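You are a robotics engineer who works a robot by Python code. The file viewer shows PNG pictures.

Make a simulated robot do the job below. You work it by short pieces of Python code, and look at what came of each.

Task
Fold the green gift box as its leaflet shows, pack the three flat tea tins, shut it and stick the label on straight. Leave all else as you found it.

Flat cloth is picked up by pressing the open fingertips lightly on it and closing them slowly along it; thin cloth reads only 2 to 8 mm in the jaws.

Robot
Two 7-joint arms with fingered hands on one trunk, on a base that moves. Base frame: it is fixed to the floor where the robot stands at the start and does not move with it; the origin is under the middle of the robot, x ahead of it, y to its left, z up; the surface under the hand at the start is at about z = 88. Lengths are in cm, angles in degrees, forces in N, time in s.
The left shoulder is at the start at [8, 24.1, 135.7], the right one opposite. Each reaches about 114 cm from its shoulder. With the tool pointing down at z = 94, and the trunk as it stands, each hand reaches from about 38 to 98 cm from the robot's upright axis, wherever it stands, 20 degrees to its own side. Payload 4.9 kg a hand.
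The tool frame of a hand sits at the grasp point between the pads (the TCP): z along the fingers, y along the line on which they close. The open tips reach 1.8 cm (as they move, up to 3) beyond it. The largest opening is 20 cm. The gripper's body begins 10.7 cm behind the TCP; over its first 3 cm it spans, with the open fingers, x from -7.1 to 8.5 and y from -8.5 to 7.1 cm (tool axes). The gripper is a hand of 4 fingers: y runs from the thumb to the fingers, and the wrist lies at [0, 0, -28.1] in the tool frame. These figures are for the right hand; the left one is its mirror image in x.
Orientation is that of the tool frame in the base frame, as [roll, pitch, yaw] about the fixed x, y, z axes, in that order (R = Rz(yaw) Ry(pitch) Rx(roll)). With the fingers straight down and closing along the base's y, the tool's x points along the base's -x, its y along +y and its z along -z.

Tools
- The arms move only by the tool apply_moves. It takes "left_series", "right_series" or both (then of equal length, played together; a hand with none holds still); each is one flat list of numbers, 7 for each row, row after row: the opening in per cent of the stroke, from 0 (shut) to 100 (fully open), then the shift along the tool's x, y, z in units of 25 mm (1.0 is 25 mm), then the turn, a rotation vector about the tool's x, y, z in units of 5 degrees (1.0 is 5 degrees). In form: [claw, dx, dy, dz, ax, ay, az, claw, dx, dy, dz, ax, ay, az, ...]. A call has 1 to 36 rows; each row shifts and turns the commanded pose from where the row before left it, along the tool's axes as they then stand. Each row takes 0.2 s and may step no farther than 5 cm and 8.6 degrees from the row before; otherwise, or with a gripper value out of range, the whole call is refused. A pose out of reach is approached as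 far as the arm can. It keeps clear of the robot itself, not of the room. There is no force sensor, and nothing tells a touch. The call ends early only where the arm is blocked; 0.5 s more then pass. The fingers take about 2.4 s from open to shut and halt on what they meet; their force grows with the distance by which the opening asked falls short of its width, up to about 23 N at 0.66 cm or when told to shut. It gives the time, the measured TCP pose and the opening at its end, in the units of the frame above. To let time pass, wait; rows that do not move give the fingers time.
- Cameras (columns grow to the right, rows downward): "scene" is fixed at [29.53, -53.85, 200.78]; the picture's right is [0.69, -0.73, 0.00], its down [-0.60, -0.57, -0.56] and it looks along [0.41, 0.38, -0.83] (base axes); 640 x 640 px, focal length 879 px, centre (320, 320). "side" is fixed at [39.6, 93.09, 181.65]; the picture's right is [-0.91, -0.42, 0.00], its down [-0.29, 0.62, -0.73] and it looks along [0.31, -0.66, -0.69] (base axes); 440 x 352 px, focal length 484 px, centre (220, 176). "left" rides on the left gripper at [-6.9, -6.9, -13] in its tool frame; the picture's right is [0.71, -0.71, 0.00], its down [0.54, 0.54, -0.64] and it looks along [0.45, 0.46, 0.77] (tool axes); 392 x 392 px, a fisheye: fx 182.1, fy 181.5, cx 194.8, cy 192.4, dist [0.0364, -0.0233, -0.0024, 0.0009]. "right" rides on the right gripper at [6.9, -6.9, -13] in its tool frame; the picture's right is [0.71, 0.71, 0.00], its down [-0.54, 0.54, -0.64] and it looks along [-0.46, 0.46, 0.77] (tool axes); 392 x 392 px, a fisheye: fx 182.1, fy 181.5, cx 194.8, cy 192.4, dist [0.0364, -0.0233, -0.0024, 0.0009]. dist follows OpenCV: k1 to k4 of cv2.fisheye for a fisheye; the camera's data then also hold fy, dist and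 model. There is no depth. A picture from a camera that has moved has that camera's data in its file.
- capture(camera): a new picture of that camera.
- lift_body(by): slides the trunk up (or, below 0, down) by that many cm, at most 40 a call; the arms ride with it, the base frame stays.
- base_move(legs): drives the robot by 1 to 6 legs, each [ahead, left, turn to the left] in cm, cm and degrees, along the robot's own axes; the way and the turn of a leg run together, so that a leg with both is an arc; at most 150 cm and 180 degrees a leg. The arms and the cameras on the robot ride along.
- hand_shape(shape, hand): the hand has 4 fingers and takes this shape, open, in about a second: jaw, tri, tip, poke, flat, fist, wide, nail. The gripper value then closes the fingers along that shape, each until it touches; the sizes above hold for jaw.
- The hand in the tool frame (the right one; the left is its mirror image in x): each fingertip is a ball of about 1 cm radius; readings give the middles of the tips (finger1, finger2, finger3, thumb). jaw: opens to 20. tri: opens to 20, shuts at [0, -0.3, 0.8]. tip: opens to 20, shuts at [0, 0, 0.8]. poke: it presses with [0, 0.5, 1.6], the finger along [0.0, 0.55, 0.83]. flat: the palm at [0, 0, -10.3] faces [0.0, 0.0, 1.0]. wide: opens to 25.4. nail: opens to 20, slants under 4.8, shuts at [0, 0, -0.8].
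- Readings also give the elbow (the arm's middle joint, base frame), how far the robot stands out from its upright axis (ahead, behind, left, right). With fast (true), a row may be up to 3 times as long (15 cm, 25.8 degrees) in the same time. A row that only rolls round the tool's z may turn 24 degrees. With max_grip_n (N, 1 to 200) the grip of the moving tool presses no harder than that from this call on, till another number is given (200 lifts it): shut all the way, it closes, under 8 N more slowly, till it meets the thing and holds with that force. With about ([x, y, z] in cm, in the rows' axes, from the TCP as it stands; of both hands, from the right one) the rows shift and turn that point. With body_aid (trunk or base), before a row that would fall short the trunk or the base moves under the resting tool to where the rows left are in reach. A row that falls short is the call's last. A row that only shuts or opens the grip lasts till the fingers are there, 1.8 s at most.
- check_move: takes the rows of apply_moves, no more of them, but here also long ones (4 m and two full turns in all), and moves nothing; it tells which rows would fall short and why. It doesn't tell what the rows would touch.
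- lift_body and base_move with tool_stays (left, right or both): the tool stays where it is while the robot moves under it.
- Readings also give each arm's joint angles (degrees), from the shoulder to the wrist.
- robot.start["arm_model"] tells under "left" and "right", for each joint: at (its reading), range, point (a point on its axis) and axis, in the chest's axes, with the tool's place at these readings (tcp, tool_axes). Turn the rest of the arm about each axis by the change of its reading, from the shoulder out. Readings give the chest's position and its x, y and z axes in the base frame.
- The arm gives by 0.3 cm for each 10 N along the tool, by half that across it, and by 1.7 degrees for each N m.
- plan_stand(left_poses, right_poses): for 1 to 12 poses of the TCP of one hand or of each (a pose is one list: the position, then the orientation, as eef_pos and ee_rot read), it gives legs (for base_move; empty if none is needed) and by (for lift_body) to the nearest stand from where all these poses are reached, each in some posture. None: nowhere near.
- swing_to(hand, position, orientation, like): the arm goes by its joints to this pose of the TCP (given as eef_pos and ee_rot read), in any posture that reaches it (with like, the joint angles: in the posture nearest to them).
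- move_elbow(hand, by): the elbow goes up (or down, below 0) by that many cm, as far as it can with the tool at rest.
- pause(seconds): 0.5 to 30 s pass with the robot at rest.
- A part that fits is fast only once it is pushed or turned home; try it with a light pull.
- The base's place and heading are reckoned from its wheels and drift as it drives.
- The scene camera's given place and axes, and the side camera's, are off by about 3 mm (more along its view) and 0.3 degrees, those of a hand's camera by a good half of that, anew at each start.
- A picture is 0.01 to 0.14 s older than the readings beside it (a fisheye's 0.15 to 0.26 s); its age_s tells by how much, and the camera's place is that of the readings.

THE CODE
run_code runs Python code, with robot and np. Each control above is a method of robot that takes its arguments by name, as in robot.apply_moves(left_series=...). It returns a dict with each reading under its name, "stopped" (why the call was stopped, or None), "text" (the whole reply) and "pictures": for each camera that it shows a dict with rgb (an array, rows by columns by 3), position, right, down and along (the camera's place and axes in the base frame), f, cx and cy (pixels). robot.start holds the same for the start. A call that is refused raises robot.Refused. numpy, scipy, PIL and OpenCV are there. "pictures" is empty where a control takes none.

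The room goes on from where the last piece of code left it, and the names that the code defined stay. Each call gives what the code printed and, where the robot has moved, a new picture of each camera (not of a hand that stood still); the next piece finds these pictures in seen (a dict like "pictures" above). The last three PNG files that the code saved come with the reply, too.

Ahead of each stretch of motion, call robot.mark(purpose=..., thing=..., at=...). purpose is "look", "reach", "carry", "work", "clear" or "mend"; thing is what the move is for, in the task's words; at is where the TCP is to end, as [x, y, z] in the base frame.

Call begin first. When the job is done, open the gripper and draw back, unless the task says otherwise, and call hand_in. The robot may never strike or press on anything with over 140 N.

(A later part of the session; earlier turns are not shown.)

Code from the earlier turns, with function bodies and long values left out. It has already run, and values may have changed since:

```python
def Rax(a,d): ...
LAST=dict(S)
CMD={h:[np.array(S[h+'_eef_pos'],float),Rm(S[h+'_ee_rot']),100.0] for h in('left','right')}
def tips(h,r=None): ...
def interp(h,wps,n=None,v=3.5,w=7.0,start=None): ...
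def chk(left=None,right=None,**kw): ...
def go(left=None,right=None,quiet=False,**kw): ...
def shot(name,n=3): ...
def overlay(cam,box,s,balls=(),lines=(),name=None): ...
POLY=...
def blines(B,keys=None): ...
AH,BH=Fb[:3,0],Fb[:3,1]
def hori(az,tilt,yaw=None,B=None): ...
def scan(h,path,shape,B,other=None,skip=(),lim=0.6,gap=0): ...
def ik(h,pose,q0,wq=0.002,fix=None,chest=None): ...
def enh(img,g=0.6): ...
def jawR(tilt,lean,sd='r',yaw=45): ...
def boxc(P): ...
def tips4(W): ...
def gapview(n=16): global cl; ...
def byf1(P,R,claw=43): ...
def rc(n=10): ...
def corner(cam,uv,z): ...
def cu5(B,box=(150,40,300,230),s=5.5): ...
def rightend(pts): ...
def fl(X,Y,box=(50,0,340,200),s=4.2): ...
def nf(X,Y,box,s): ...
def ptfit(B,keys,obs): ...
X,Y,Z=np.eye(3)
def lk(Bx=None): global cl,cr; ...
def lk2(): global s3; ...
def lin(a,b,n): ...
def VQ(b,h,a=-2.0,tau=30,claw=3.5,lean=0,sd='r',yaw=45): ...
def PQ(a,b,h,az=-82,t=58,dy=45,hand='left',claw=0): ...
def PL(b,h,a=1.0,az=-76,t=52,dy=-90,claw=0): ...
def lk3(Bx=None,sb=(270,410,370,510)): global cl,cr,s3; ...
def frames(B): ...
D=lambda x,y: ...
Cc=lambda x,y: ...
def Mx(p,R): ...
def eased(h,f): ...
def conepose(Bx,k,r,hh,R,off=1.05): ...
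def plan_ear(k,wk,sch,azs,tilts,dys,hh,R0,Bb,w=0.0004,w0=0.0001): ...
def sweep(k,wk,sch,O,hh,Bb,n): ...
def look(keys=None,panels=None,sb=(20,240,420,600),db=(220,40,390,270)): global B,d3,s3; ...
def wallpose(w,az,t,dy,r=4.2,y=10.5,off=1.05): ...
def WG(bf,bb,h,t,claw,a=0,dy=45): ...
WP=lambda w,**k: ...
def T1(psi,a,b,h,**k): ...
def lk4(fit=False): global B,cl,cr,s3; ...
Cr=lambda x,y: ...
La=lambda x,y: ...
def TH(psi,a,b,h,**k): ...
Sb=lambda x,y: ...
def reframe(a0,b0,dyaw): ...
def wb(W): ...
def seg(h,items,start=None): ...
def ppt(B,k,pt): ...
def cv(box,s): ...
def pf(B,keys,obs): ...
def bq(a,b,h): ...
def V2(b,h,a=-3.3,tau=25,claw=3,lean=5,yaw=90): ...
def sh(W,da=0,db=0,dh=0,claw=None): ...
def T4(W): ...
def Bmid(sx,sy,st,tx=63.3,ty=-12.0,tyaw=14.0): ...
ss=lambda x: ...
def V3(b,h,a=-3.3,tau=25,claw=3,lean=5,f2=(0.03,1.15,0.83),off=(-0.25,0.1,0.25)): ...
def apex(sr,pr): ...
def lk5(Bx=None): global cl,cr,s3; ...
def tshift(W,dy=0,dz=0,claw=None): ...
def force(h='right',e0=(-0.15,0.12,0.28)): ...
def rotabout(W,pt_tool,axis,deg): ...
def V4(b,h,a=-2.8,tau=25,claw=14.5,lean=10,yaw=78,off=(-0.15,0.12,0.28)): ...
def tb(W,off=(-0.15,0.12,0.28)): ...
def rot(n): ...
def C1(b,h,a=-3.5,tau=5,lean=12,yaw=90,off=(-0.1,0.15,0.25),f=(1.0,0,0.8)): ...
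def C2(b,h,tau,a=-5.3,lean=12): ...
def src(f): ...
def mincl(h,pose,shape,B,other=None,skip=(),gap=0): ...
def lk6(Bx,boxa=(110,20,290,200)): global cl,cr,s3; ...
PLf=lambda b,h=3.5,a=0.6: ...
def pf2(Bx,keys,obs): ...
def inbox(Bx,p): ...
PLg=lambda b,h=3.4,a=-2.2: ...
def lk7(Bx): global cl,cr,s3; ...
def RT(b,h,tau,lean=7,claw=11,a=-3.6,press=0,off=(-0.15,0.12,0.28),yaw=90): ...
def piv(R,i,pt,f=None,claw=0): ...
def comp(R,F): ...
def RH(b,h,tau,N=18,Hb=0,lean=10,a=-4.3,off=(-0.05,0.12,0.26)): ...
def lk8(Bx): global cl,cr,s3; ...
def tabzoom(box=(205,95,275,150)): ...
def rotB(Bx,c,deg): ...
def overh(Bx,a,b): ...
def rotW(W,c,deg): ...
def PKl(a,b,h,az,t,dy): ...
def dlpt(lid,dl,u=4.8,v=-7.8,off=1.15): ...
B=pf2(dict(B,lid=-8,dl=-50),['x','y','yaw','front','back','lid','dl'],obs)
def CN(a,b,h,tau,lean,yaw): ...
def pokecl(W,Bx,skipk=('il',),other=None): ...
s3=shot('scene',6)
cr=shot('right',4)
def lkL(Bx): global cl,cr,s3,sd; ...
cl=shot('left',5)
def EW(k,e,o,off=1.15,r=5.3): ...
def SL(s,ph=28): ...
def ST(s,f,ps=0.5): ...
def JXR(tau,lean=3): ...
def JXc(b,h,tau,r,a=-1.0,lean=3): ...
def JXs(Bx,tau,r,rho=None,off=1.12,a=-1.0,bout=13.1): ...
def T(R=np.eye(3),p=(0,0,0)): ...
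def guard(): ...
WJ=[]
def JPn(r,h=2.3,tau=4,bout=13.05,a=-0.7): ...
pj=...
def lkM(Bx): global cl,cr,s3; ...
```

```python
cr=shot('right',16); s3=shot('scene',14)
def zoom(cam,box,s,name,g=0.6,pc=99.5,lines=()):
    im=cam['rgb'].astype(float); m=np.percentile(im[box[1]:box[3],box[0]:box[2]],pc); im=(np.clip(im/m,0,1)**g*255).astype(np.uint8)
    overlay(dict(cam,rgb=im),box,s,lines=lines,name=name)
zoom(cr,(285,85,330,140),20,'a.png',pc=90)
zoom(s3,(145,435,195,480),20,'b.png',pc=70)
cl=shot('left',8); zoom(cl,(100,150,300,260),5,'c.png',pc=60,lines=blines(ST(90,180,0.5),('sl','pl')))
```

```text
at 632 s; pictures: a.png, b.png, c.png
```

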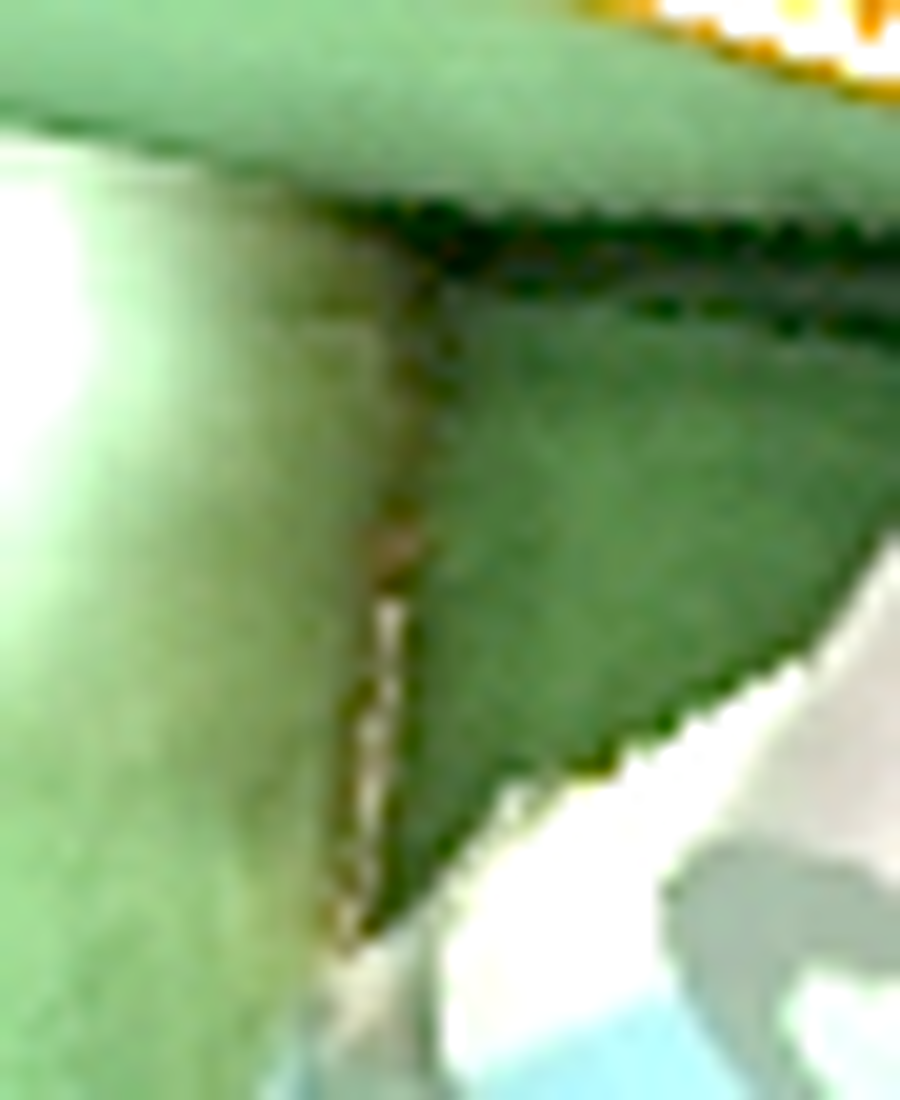

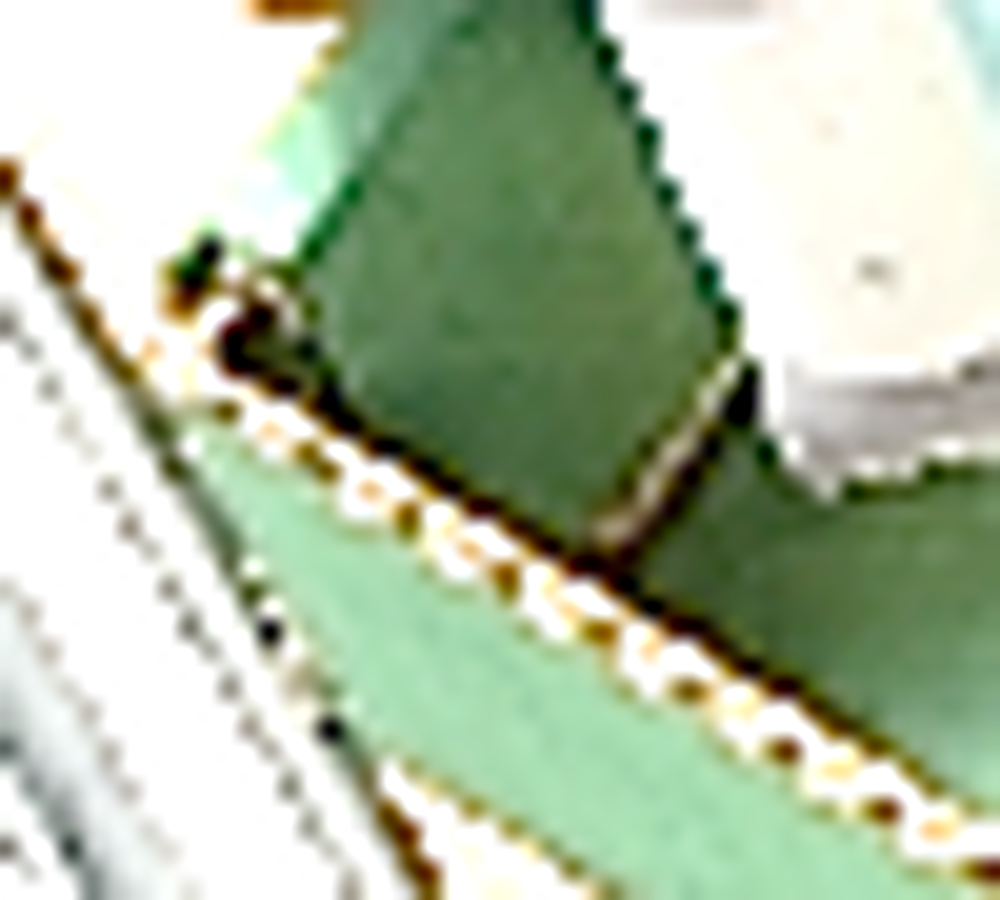

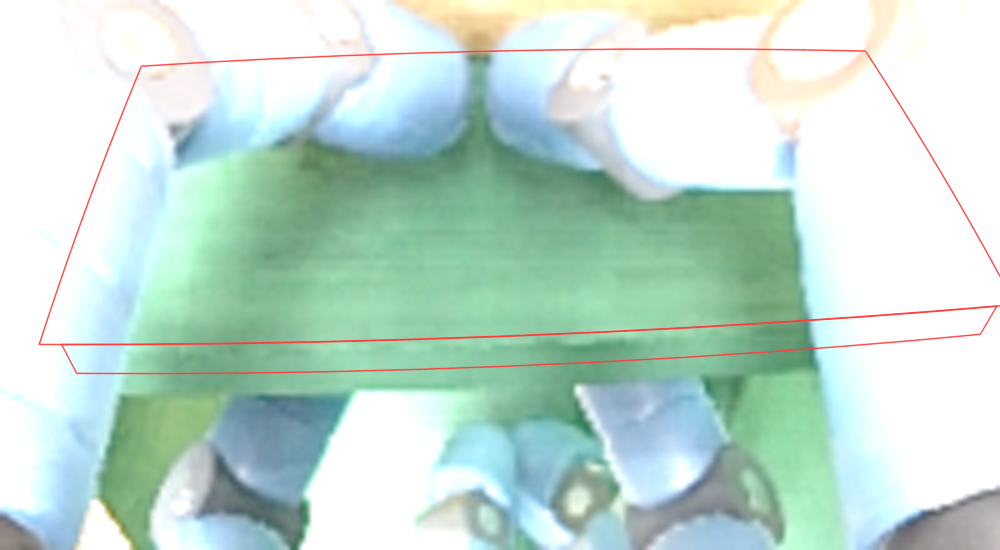

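```python
guard()
BM=dict(ST(90,180,0.38),lid=5)
WLa=[np.array(LAST['left_eef_pos']),CMD['left'][1],0]
def leanW(W,deg,c): Rr=Rax(BH,deg); return [c+Rr@(W[0]-c),Rr@W[1],W[2]]
cp=np.mean(tips('left'),0)
def RP(a,b,h,az,t,dy):
    R=hori(az,t,az+dy); T4_=tips4([np.zeros(3),R,0]); z=T4_[:,2]; i=np.argsort(z)[:2 if abs(np.sort(z)[1]-z.min())<0.15 else 1]
    return [bq(a,b,h)-T4_[i].mean(0),R,0]
q0=np.array(LAST['right_joint angles'],float); res=[]
for ln in (0,8):
  WL2=leanW(WLa,ln,cp)
  for a in (-6.6,-6.0):
    for az in (0,15,30,45,60):
      for t in (45,55,65,75):
        for dy in (-45,0,45,90):
            W=RP(a,11.3,8.6,az,t,dy); o=mincl('right',W,'jaw',BM,('left',WL2,'jaw',1.0),skip=('pl','il','sl','efl'))
            k=min(o,key=o.get)
            if o[k]>0.0: res.append((round(float(o[k]),2),k,round(float(o['OTHER']),2),ln,a,az,t,dy))
res.sort(key=lambda x:-x[2])
for ln in (0,8):
  for x in [x for x in res if x[3]==ln][:7]:
    q,e=ik('right',RP(x[4],11.3,8.6,*x[5:]),q0); print(x,q.round(0),round(e,2))
```

```text
(0.28, 'front', 0.53, 0, -6.6, 0, 75, -45) [  68.   44. -147.  125.  -53.  -73.  135.] 0.01
(0.28, 'front', 0.53, 0, -6.6, 0, 75, 45) [  37.   61. -146.  125.  -40.  -97.   66.] 0.0
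(0.26, 'front', 0.53, 0, -6.6, 15, 75, -45) [  72.   53. -147.  126.  -53.  -54.  137.] 0.02
(0.26, 'front', 0.53, 0, -6.6, 15, 75, 45) [  65.   56. -147.  126.  -53.  -59.   52.] 0.01
(0.09, 'front', 0.48, 0, -6.6, 30, 75, -45) [ 107.   41. -146.  124.    4.  -14.   63.] 0.02
(0.09, 'front', 0.48, 0, -6.6, 30, 75, 45) [ 107.   41. -146.  124.    4.  -14.  -27.] 0.01
(0.32, 'OTHER', 0.32, 0, -6.6, 15, 65, -45) [  97.   39. -147.  131.  -24.  -44.   95.] 0.01
(0.28, 'front', 1.23, 8, -6.6, 0, 75, -45) [  68.   44. -147.  125.  -53.  -73.  135.] 0.01
(0.28, 'front', 1.23, 8, -6.6, 0, 75, 45) [  37.   61. -146.  125.  -40.  -97.   66.] 0.0
(0.09, 'front', 1.18, 8, -6.6, 30, 75, -45) [ 107.   41. -146.  124.    4.  -14.   63.] 0.02
(0.09, 'front', 1.18, 8, -6.6, 30, 75, 45) [ 107.   41. -146.  124.    4.  -14.  -27.] 0.01
(0.26, 'front', 1.17, 8, -6.6, 15, 75, -45) [  72.   53. -147.  126.  -53.  -54.  137.] 0.02
(0.26, 'front', 1.17, 8, -6.6, 15, 75, 45) [  65.   56. -147.  126.  -53.  -59.   52.] 0.01
(0.16, 'front', 1.15, 8, -6.6, 0, 75, 0) [  53.   52. -145.  125.  -48.  -84.   98.] 0.0
at 632 s; pictures: none, as the robot has not moved
```

```python
go(left=[CMD['left']]*4,max_grip_n=5)
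def lkN(Bx):
    global cr,s3,cl
    cr=shot('right',12); s3=shot('scene',10); cl=shot('left',8)
    print('L',[boxc(p).round(2).tolist() for p in tips('left')])
    zoom(cr,(285,85,330,140),20,'a.png',pc=90); zoom(s3,(145,435,195,480),20,'b.png',pc=70)
    zoom(cl,(100,150,300,260),5,'c.png',pc=60,lines=blines(Bx,('sl','pl')))
lkN(ST(90,180,0.5))
```

```text
t 633.1 stopped None
left jaw p [58.89 -2.54 91.11] err [-0.04  0.04 -0.09] rerr [0.09 0.12 0.09] gap 3.64 q [8.6, 97.6, -135.3, 101.7, 82.9, -41.2, -28.8] elb [52.82, 28.06, 149.06]
   tips tool [[-2.26, 0.1, 0.54], [0.08, 2.24, 0.52], [2.21, 0.01, 0.57], [0.03, -2.46, 0.61]]
   tips base [[56.99, -1.4, 90.38], [57.74, -4.48, 90.63], [60.75, -3.8, 90.73], [60.32, -0.55, 90.47]]
L [[-2.41, 12.79, 2.28], [-2.27, 9.64, 2.53], [0.81, 9.71, 2.63], [1.02, 12.99, 2.37]]
at 633 s; pictures: scene, side, a.png, b.png, c.png
```

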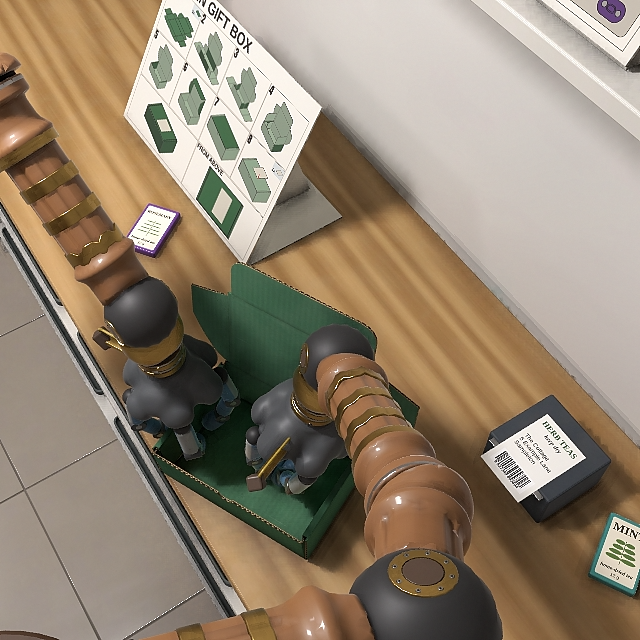

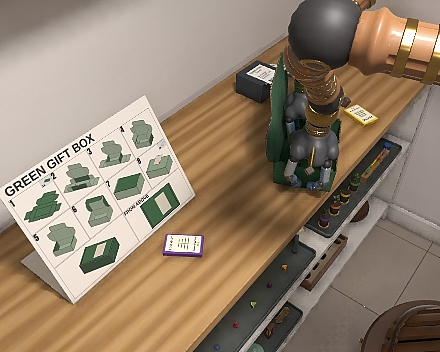

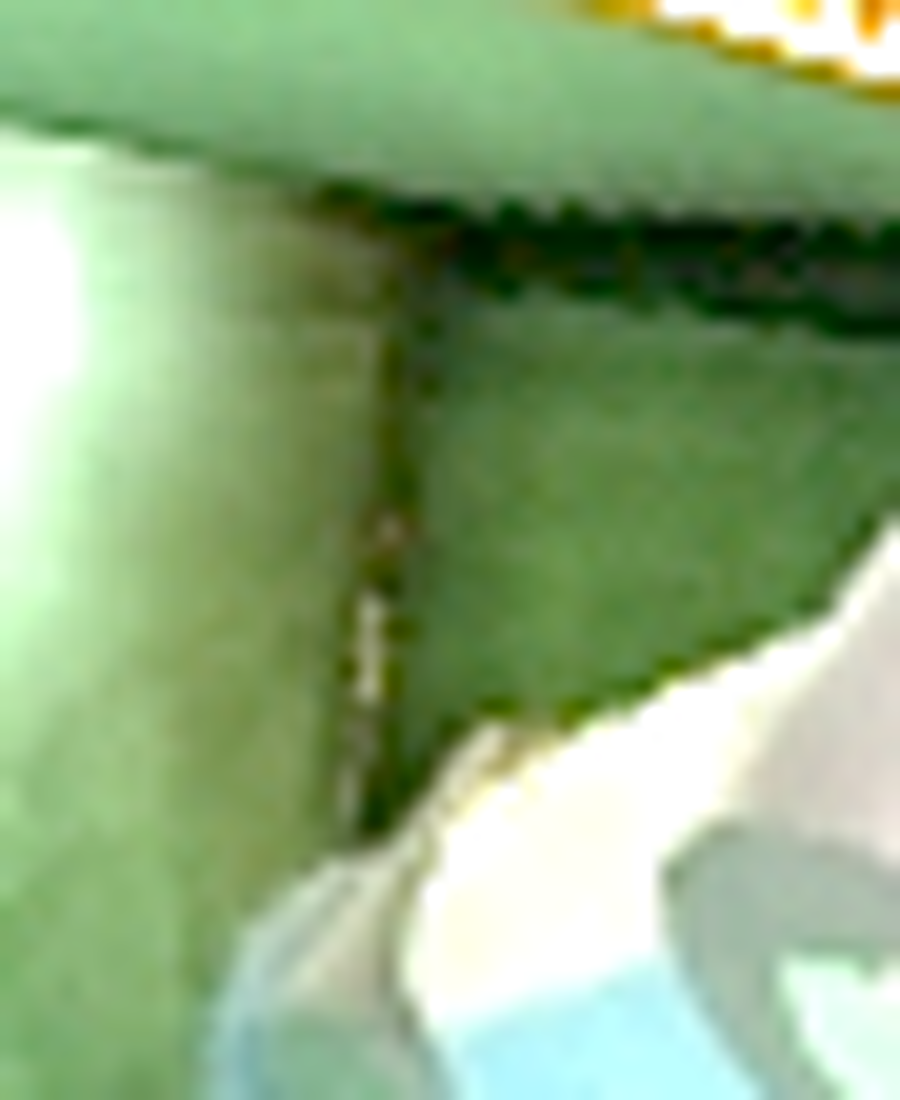

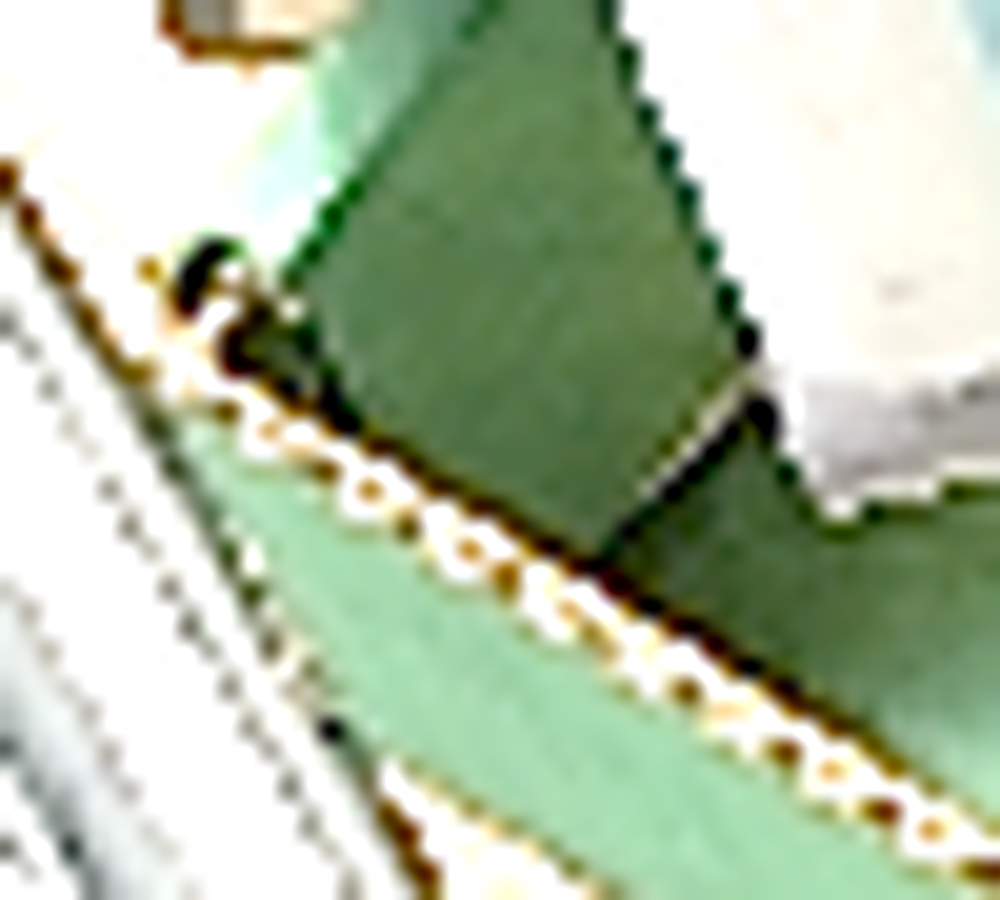

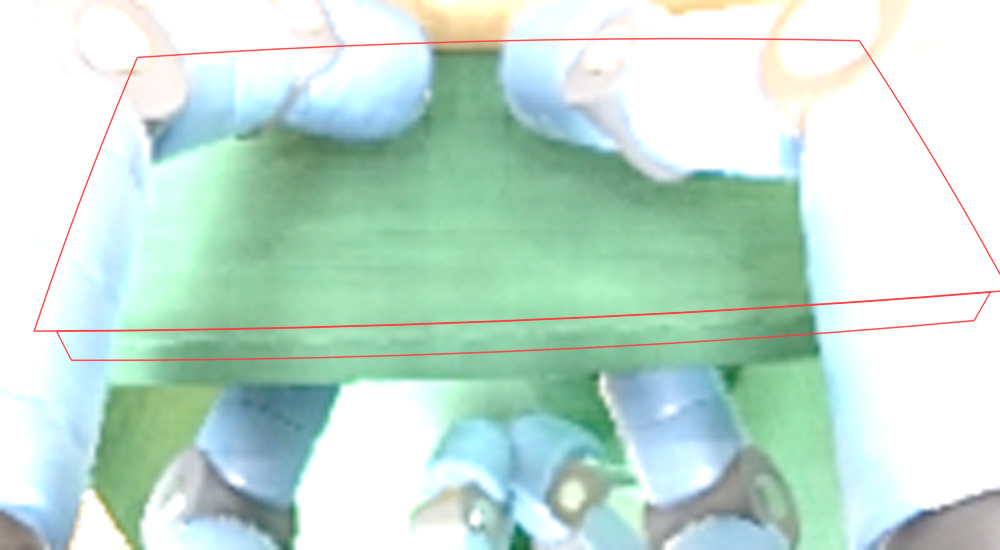

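```python
LC=CMD['left']
robot.mark(purpose='clear',thing='left side wall of the gift box',at=LC[0].round(1).tolist())
go(left=[sh(LC,db=0.15,claw=24)]*4,max_grip_n=200)
lkN(ST(90,180,0.5))
```

```text
t 634.1 stopped None
left jaw p [58.79 -2.26 91.18] err [-0.11  0.17 -0.02] rerr [0.09 0.12 0.09] gap 4.81 q [9.9, 97.0, -133.8, 102.2, 82.1, -42.7, -29.1] elb [52.49, 28.94, 148.32]
   tips tool [[-3.38, -0.05, 0.86], [-0.03, 3.31, 0.85], [3.26, -0.04, 0.76], [-0.03, -3.29, 0.85]]
   tips base [[56.07, -0.4, 90.04], [56.98, -5.04, 90.37], [61.56, -4.07, 90.7], [60.65, 0.44, 90.29]]
L [[-3.12, 13.96, 1.94], [-3.14, 9.23, 2.27], [1.55, 9.28, 2.6], [1.53, 13.89, 2.19]]
at 634 s; pictures: scene, left, side, a.png, b.png, c.png
```

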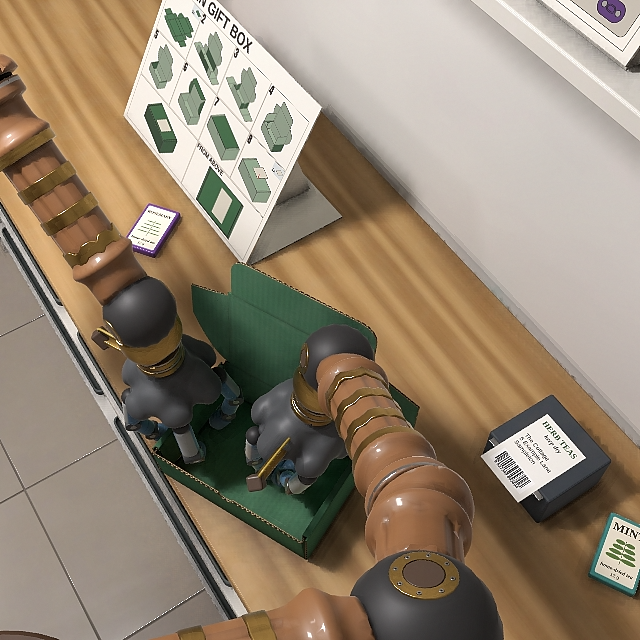

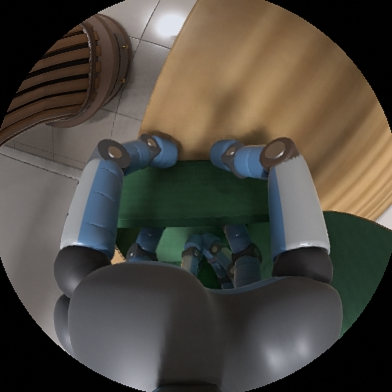

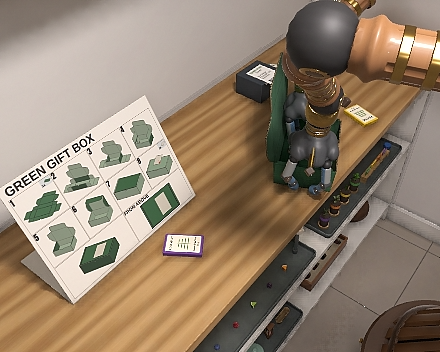

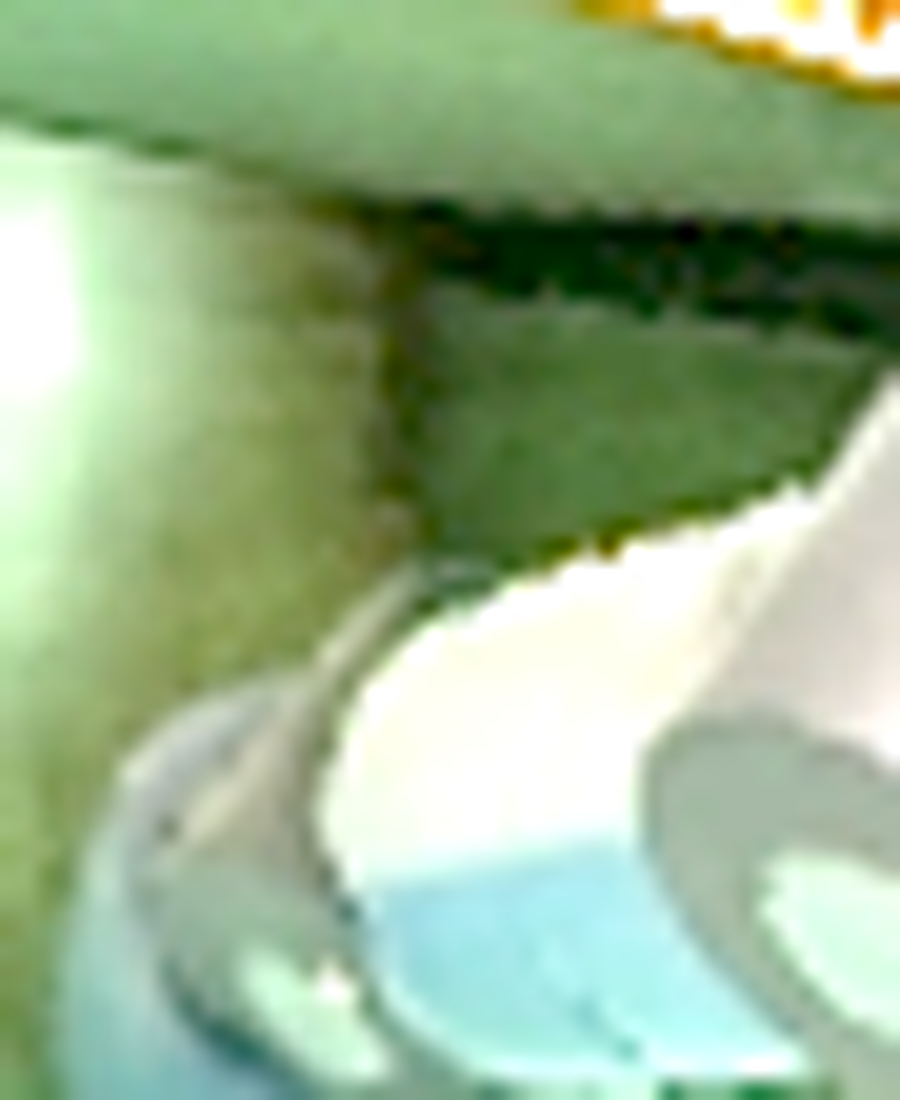

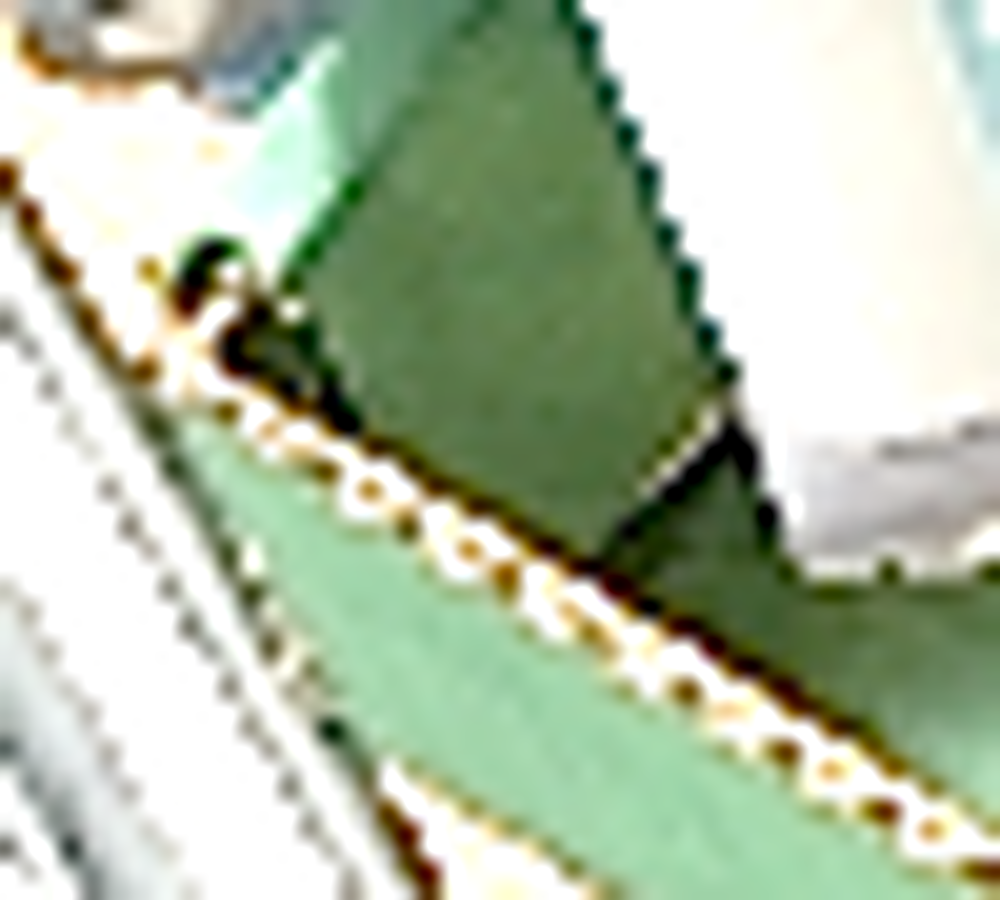

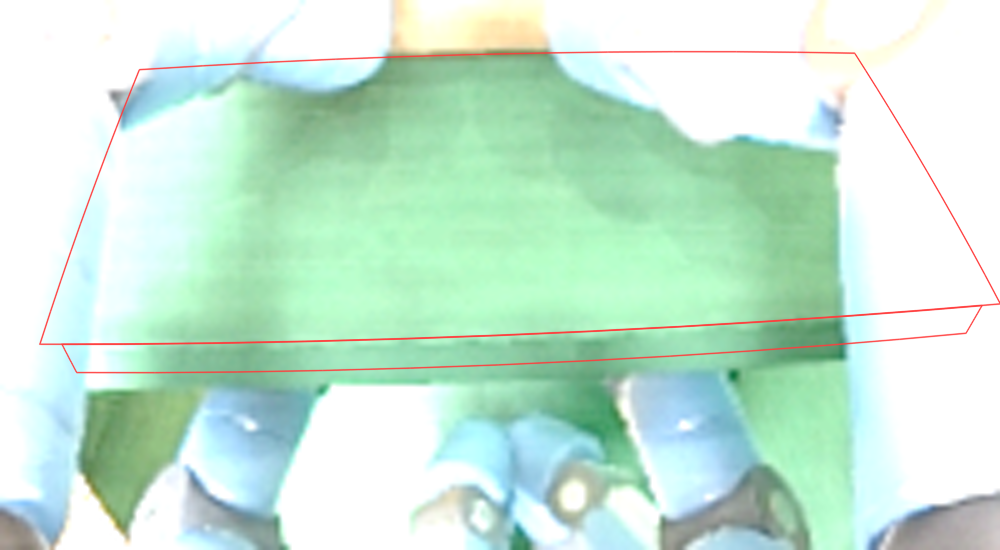

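```python
LC=CMD['left']; Lg=sh(LC,db=-0.2,claw=10)
Btar=dict(B,x=63.8,y=-13.0,yaw=-8.0)
def mvW(W,B1,B2,s=1.0):
    c1=np.array([B1['x'],B1['y'],0]); c2=np.array([B2['x'],B2['y'],0]); Rr=Rax(Z,s*(B2['yaw']-B1['yaw']))
    return [c1+s*(c2-c1)+Rr@(W[0]-c1),Rr@W[1],W[2]]
Rout=[np.array([53.0,-31.0,106.0]),jawR(5,8,'r',45),0]
prx=interp('right',[CN(-0.6,-3.2,4.5,13,2,45),CN(-3,-6.5,11.5,12,10,45),Rout],v=3.5)
scan('right',prx[2:],'jaw',dict(BM,lid=8,pl=90,il=90),lim=0.3)
plx=[mvW(Lg,B,Btar,s) for s in (0.08,0.25,0.5,0.75,0.92,1.0)]
r=chk(left=[Lg]*5+plx,right=prx)
print([overh(Btar,-7.8,b) for b in (-12,12)],len(prx))
```

```text
every row is in reach
left fingertips at the last pose, as now bent (base frame): [[62.5, 0.9, 90.1], [61.9, -3.8, 90.5], [66.5, -4.5, 90.7], [67.2, 0.2, 90.4]]
right fingertips at the last pose, as now bent (base frame): [[52.4, -29.8, 105.2], [53.7, -29.9, 105.4], [54.0, -31.2, 105.4], [52.8, -31.1, 105.4]]
[np.float64(-6.6), np.float64(-4.6)] 11
at 634 s; pictures: scene, side
```

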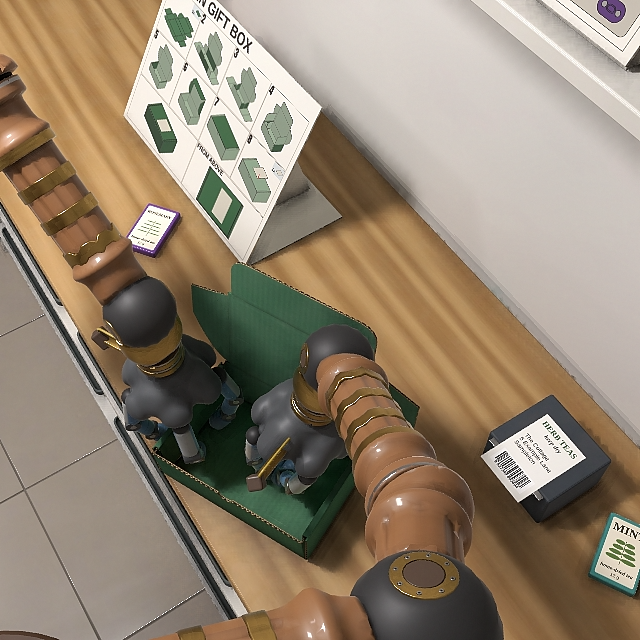

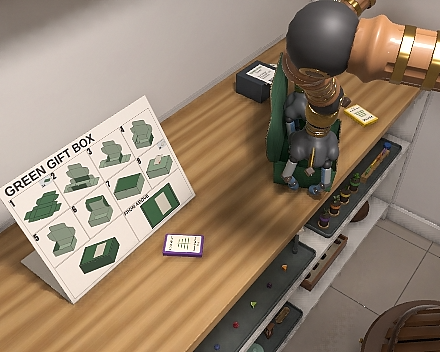

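```python
import time
s3=shot('scene',6); sd=shot('side',6)
overlay(s3,(0,0,640,640),2,name='a.png'); overlay(sd,(0,0,440,352),3,name='b.png')
print(B); print(Btar)
print('Lg',Lg[0],Lg[2]); 
print([ (p[0].round(1).tolist(),round(p[2])) for p in prx])
print([ (p[0].round(1).tolist(),round(p[2])) for p in plx])
print(CMD)
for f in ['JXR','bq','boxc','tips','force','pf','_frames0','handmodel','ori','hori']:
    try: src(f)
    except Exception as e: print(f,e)
print(POLY)
```

```text
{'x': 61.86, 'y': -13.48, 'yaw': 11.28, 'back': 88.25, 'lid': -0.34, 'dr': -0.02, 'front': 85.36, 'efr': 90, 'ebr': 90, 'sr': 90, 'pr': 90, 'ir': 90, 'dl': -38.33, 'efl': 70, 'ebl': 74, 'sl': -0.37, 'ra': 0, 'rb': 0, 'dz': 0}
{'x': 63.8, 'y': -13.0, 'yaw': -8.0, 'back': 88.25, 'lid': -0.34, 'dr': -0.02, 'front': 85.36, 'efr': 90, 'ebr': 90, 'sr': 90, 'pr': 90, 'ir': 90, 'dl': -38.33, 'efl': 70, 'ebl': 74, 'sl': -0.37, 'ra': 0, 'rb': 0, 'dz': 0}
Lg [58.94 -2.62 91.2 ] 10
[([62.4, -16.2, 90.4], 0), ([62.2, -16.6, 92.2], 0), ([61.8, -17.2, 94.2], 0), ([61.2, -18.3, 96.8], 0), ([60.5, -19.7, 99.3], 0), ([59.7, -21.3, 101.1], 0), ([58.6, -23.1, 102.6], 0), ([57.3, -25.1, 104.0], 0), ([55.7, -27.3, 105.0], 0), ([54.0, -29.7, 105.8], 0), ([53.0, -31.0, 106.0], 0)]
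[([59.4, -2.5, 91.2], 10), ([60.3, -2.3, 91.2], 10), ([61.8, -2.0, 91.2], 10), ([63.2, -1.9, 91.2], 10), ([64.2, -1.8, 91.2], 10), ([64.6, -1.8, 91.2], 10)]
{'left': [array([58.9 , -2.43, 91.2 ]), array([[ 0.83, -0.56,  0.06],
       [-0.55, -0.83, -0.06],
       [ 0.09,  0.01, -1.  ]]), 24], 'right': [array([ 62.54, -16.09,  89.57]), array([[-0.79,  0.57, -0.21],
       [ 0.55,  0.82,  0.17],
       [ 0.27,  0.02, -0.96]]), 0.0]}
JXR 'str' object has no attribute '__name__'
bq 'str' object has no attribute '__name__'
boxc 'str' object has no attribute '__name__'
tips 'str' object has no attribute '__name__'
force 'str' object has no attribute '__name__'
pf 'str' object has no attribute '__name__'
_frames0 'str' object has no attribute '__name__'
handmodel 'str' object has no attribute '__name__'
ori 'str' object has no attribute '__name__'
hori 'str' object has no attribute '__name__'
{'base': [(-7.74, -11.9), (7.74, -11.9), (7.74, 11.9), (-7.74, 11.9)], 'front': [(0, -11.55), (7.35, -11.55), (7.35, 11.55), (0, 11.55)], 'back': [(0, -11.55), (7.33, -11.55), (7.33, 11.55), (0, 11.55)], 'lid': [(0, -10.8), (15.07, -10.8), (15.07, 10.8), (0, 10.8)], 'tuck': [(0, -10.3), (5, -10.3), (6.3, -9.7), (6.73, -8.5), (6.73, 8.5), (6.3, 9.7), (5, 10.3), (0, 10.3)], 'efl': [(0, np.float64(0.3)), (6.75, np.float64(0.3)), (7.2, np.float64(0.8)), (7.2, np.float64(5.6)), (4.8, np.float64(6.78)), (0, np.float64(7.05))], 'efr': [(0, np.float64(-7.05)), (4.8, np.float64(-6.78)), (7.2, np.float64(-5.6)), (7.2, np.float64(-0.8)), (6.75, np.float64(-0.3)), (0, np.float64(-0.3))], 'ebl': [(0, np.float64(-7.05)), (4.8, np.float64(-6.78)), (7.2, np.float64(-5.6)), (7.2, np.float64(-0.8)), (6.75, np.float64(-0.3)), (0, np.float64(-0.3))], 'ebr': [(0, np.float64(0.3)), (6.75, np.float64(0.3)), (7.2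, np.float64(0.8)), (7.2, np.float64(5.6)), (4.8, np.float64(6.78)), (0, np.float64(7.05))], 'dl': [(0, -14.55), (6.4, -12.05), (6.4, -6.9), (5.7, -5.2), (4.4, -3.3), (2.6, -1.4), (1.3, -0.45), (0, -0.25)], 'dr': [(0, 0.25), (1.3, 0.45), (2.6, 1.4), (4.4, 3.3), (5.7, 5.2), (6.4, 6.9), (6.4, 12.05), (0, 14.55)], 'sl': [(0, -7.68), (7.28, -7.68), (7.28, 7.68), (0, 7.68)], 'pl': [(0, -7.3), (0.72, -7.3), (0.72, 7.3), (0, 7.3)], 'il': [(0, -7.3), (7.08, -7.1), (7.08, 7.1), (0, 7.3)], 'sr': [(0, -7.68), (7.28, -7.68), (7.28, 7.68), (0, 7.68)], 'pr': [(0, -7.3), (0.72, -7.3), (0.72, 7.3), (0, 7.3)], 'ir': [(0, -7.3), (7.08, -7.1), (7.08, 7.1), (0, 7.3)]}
at 634 s; pictures: a.png, b.png
```

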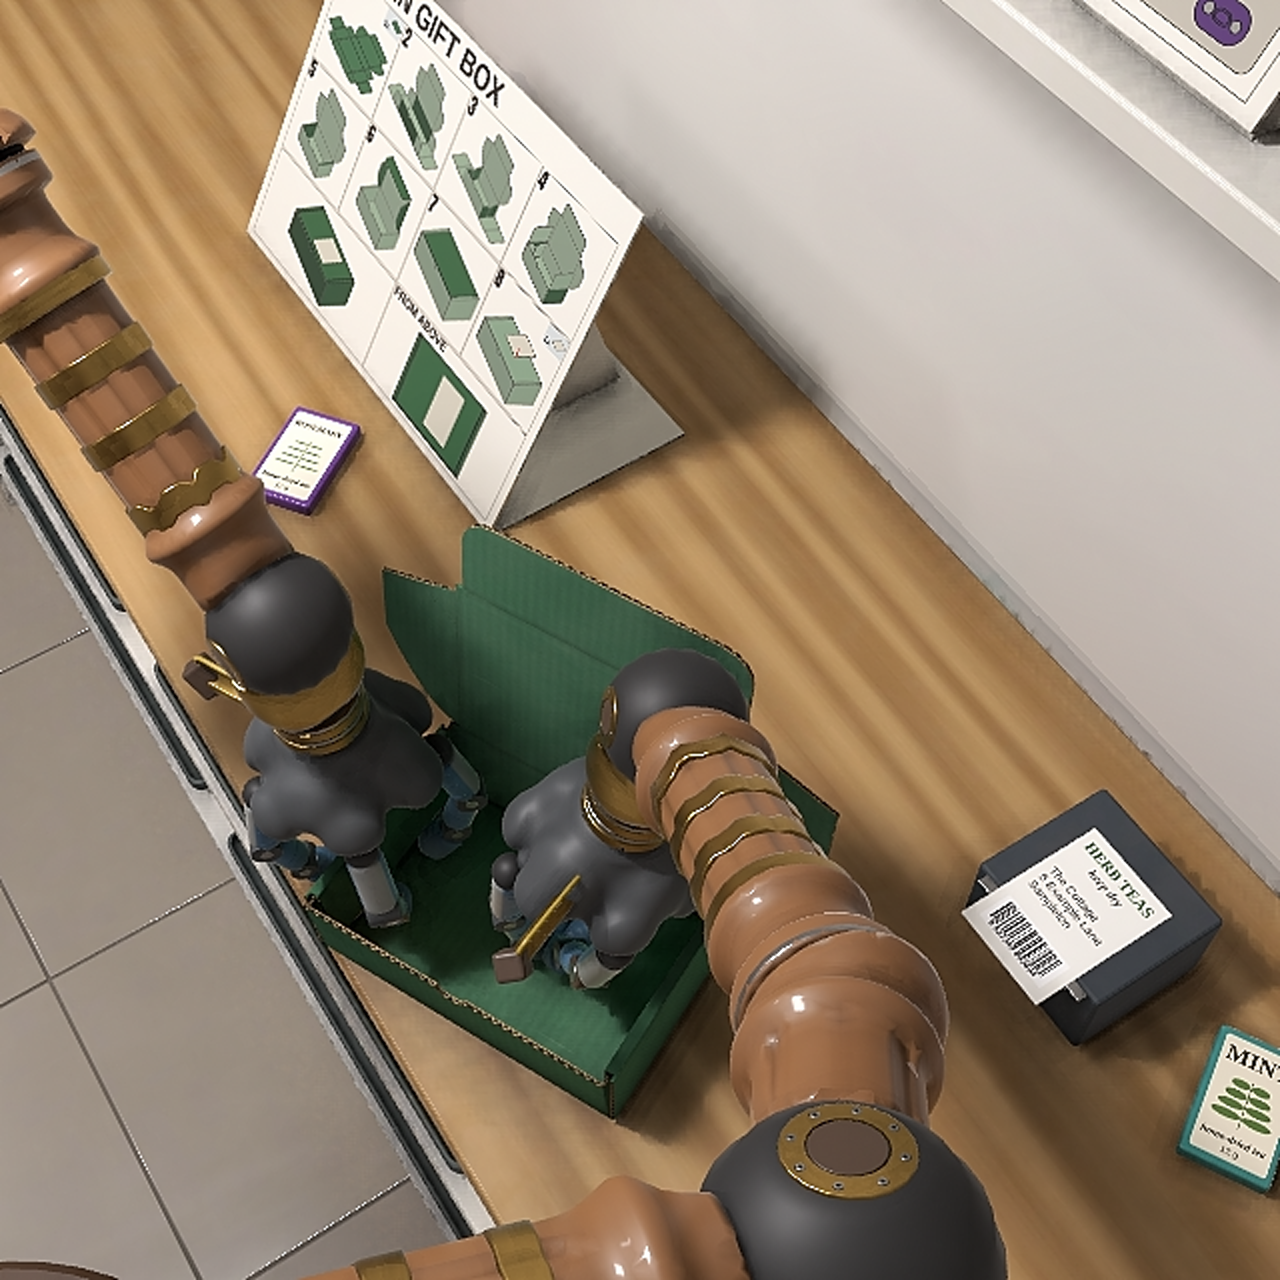

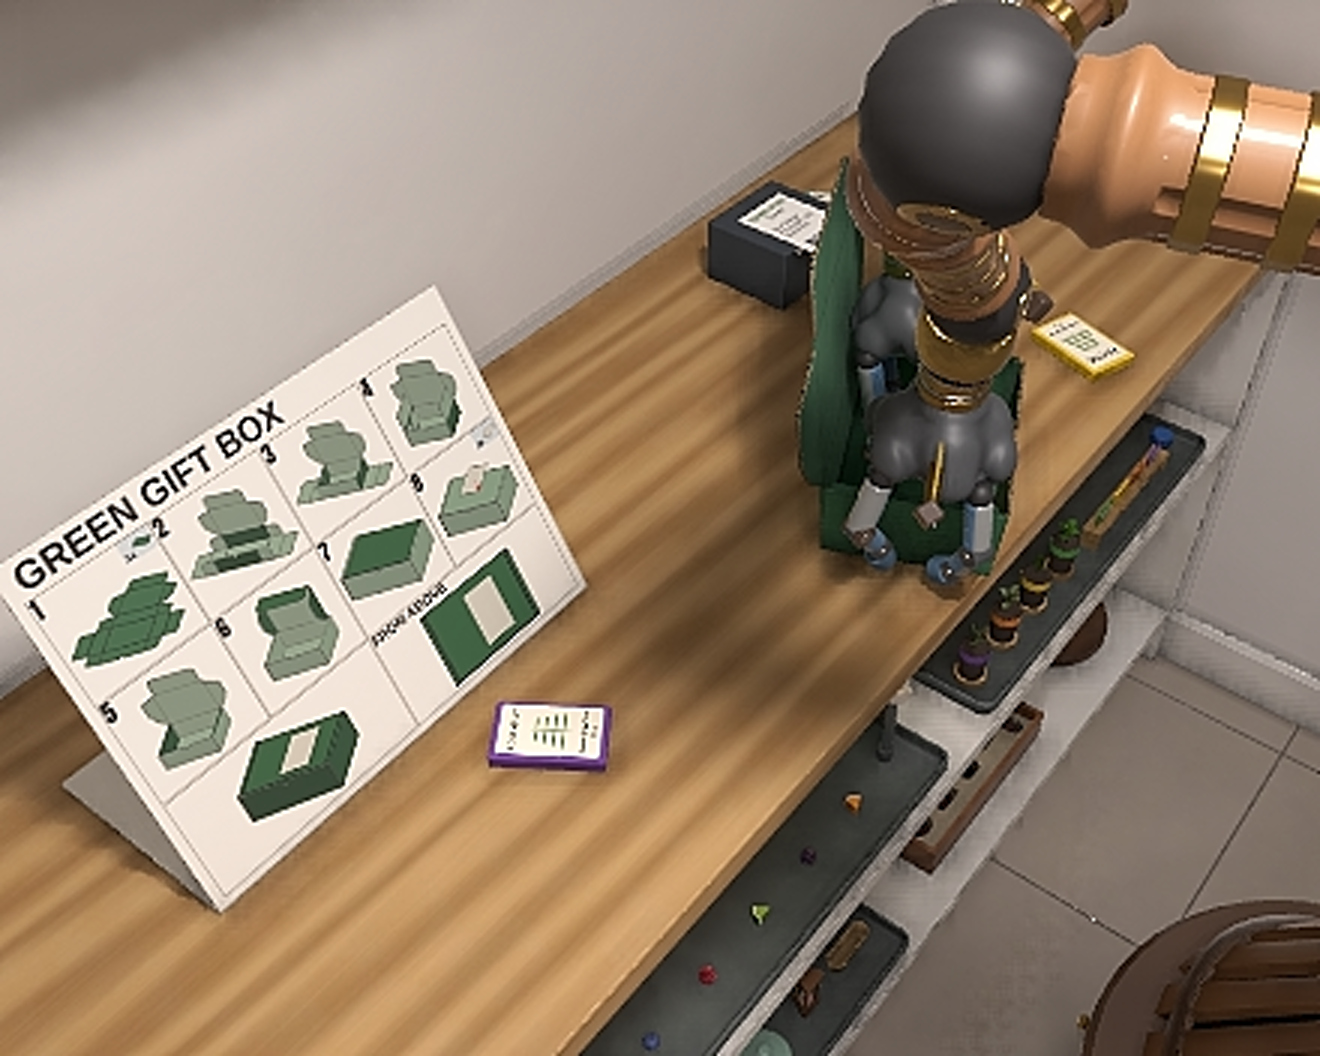

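```python
robot.mark(purpose='reach',thing='left wall of the green gift box',at=Lg[0].round(1).tolist())
r=go(left=seg('left',[(Lg,3)]),max_grip_n=8)
print([boxc(p).round(2).tolist() for p in tips('left')])
robot.mark(purpose='clear',thing='green gift box',at=prx[-1][0].round(1).tolist())
r=go(right=prx)
print([boxc(p).round(2).tolist() for p in tips('left')])
```

```text
t 636.0 stopped None
left jaw p [58.88 -2.44 91.19] err [-0.06  0.18 -0.01] rerr [0.14 0.2  0.19] gap 2.5 q [12.5, 93.6, -129.8, 101.8, 79.7, -47.4, -30.3] elb [52.05, 30.72, 145.79]
   tips tool [[-1.94, -0.09, 0.51], [0.07, 1.59, 0.64], [1.6, -0.02, 0.5], [0.07, -1.88, 0.61]]
   tips base [[57.35, -1.32, 90.52], [58.1, -3.84, 90.58], [60.25, -3.33, 90.82], [60.02, -0.95, 90.56]]
[[-2.04, 12.8, 2.42], [-1.8, 10.19, 2.48], [0.41, 10.27, 2.72], [0.64, 12.65, 2.46]]
t 638.9 stopped None
right jaw p [ 52.96 -30.81 106.2 ] err [-0.04  0.19  0.2 ] rerr [ 0.29 -0.14  0.15] gap 0.0 q [66.4, 105.9, -118.7, 130.2, 79.8, -48.8, 7.1] elb [28.86, -62.52, 156.18]
   tips tool [[0.98, 0.36, 1.08], [-0.18, 1.15, 0.84], [-1.09, 0.18, 0.9], [0.02, -0.32, 0.69]]
   tips base [[52.47, -29.85, 105.16], [53.83, -29.86, 105.57], [54.08, -31.15, 105.38], [52.85, -30.98, 105.47]]
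[[-1.89, 12.48, 2.35], [-1.63, 10.0, 2.56], [0.51, 10.07, 2.65], [0.75, 12.45, 2.39]]
at 639 s; pictures: scene, right, left, side
```

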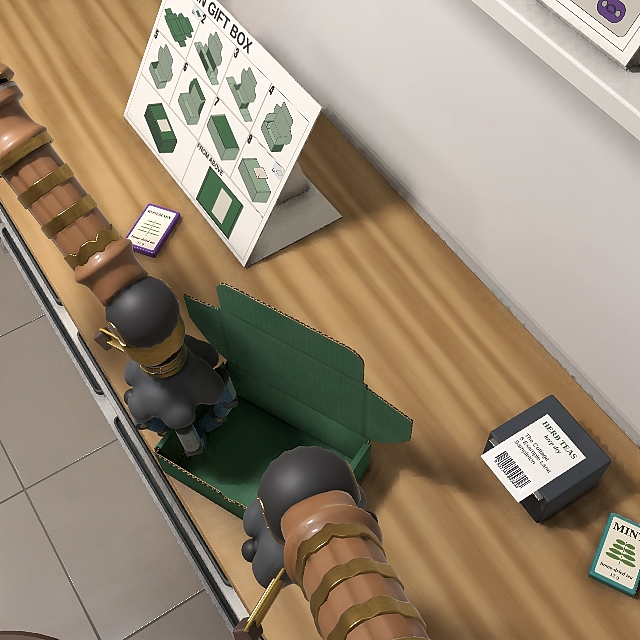

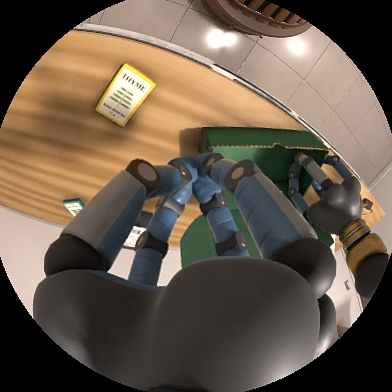

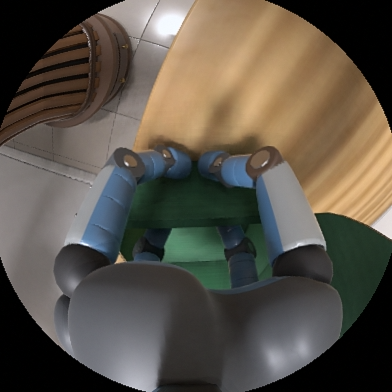

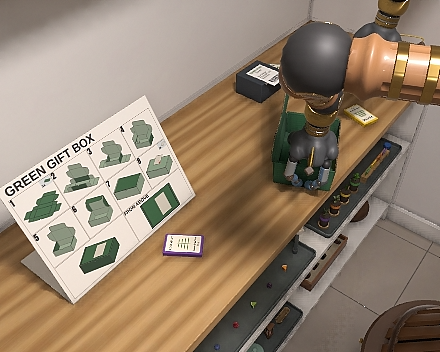

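```python
robot.mark(purpose='carry',thing='green gift box',at=plx[-1][0].round(1).tolist())
plx2=[mvW(Lg,B,Btar,s) for s in (0.06,0.2,0.38,0.56,0.74,0.88,0.97,1.0)]
r=go(left=plx2)
s3=shot('scene',8); sd=shot('side',8)
Bt=dict(BM); Bt.update(x=63.8,y=-13,yaw=-8,lid=0,dl=-10,dr=0,efl=90,ebl=90,sl=90,pl=90,il=90)
overlay(s3,(140,260,440,560),4,lines=blines(Bt),name='a.png'); overlay(sd,(240,60,400,220),6,lines=blines(Bt),name='b.png')
```

```text
t 641.4 stopped None
left jaw p [64.36 -1.72 91.05] err [-0.27  0.07 -0.15] rerr [0.3  0.35 0.37] gap 2.59 q [15.0, 89.3, -125.6, 92.3, 85.5, -49.8, -63.2] elb [51.97, 32.47, 143.43]
   tips tool [[-1.82, -0.03, 0.51], [0.04, 1.55, 0.6], [1.69, -0.05, 0.56], [0.07, -1.88, 0.61]]
   tips base [[63.3, -0.29, 90.4], [63.17, -2.73, 90.48], [65.44, -3.07, 90.62], [65.92, -0.68, 90.42]]
at 641 s; pictures: scene, left, side, a.png, b.png
```

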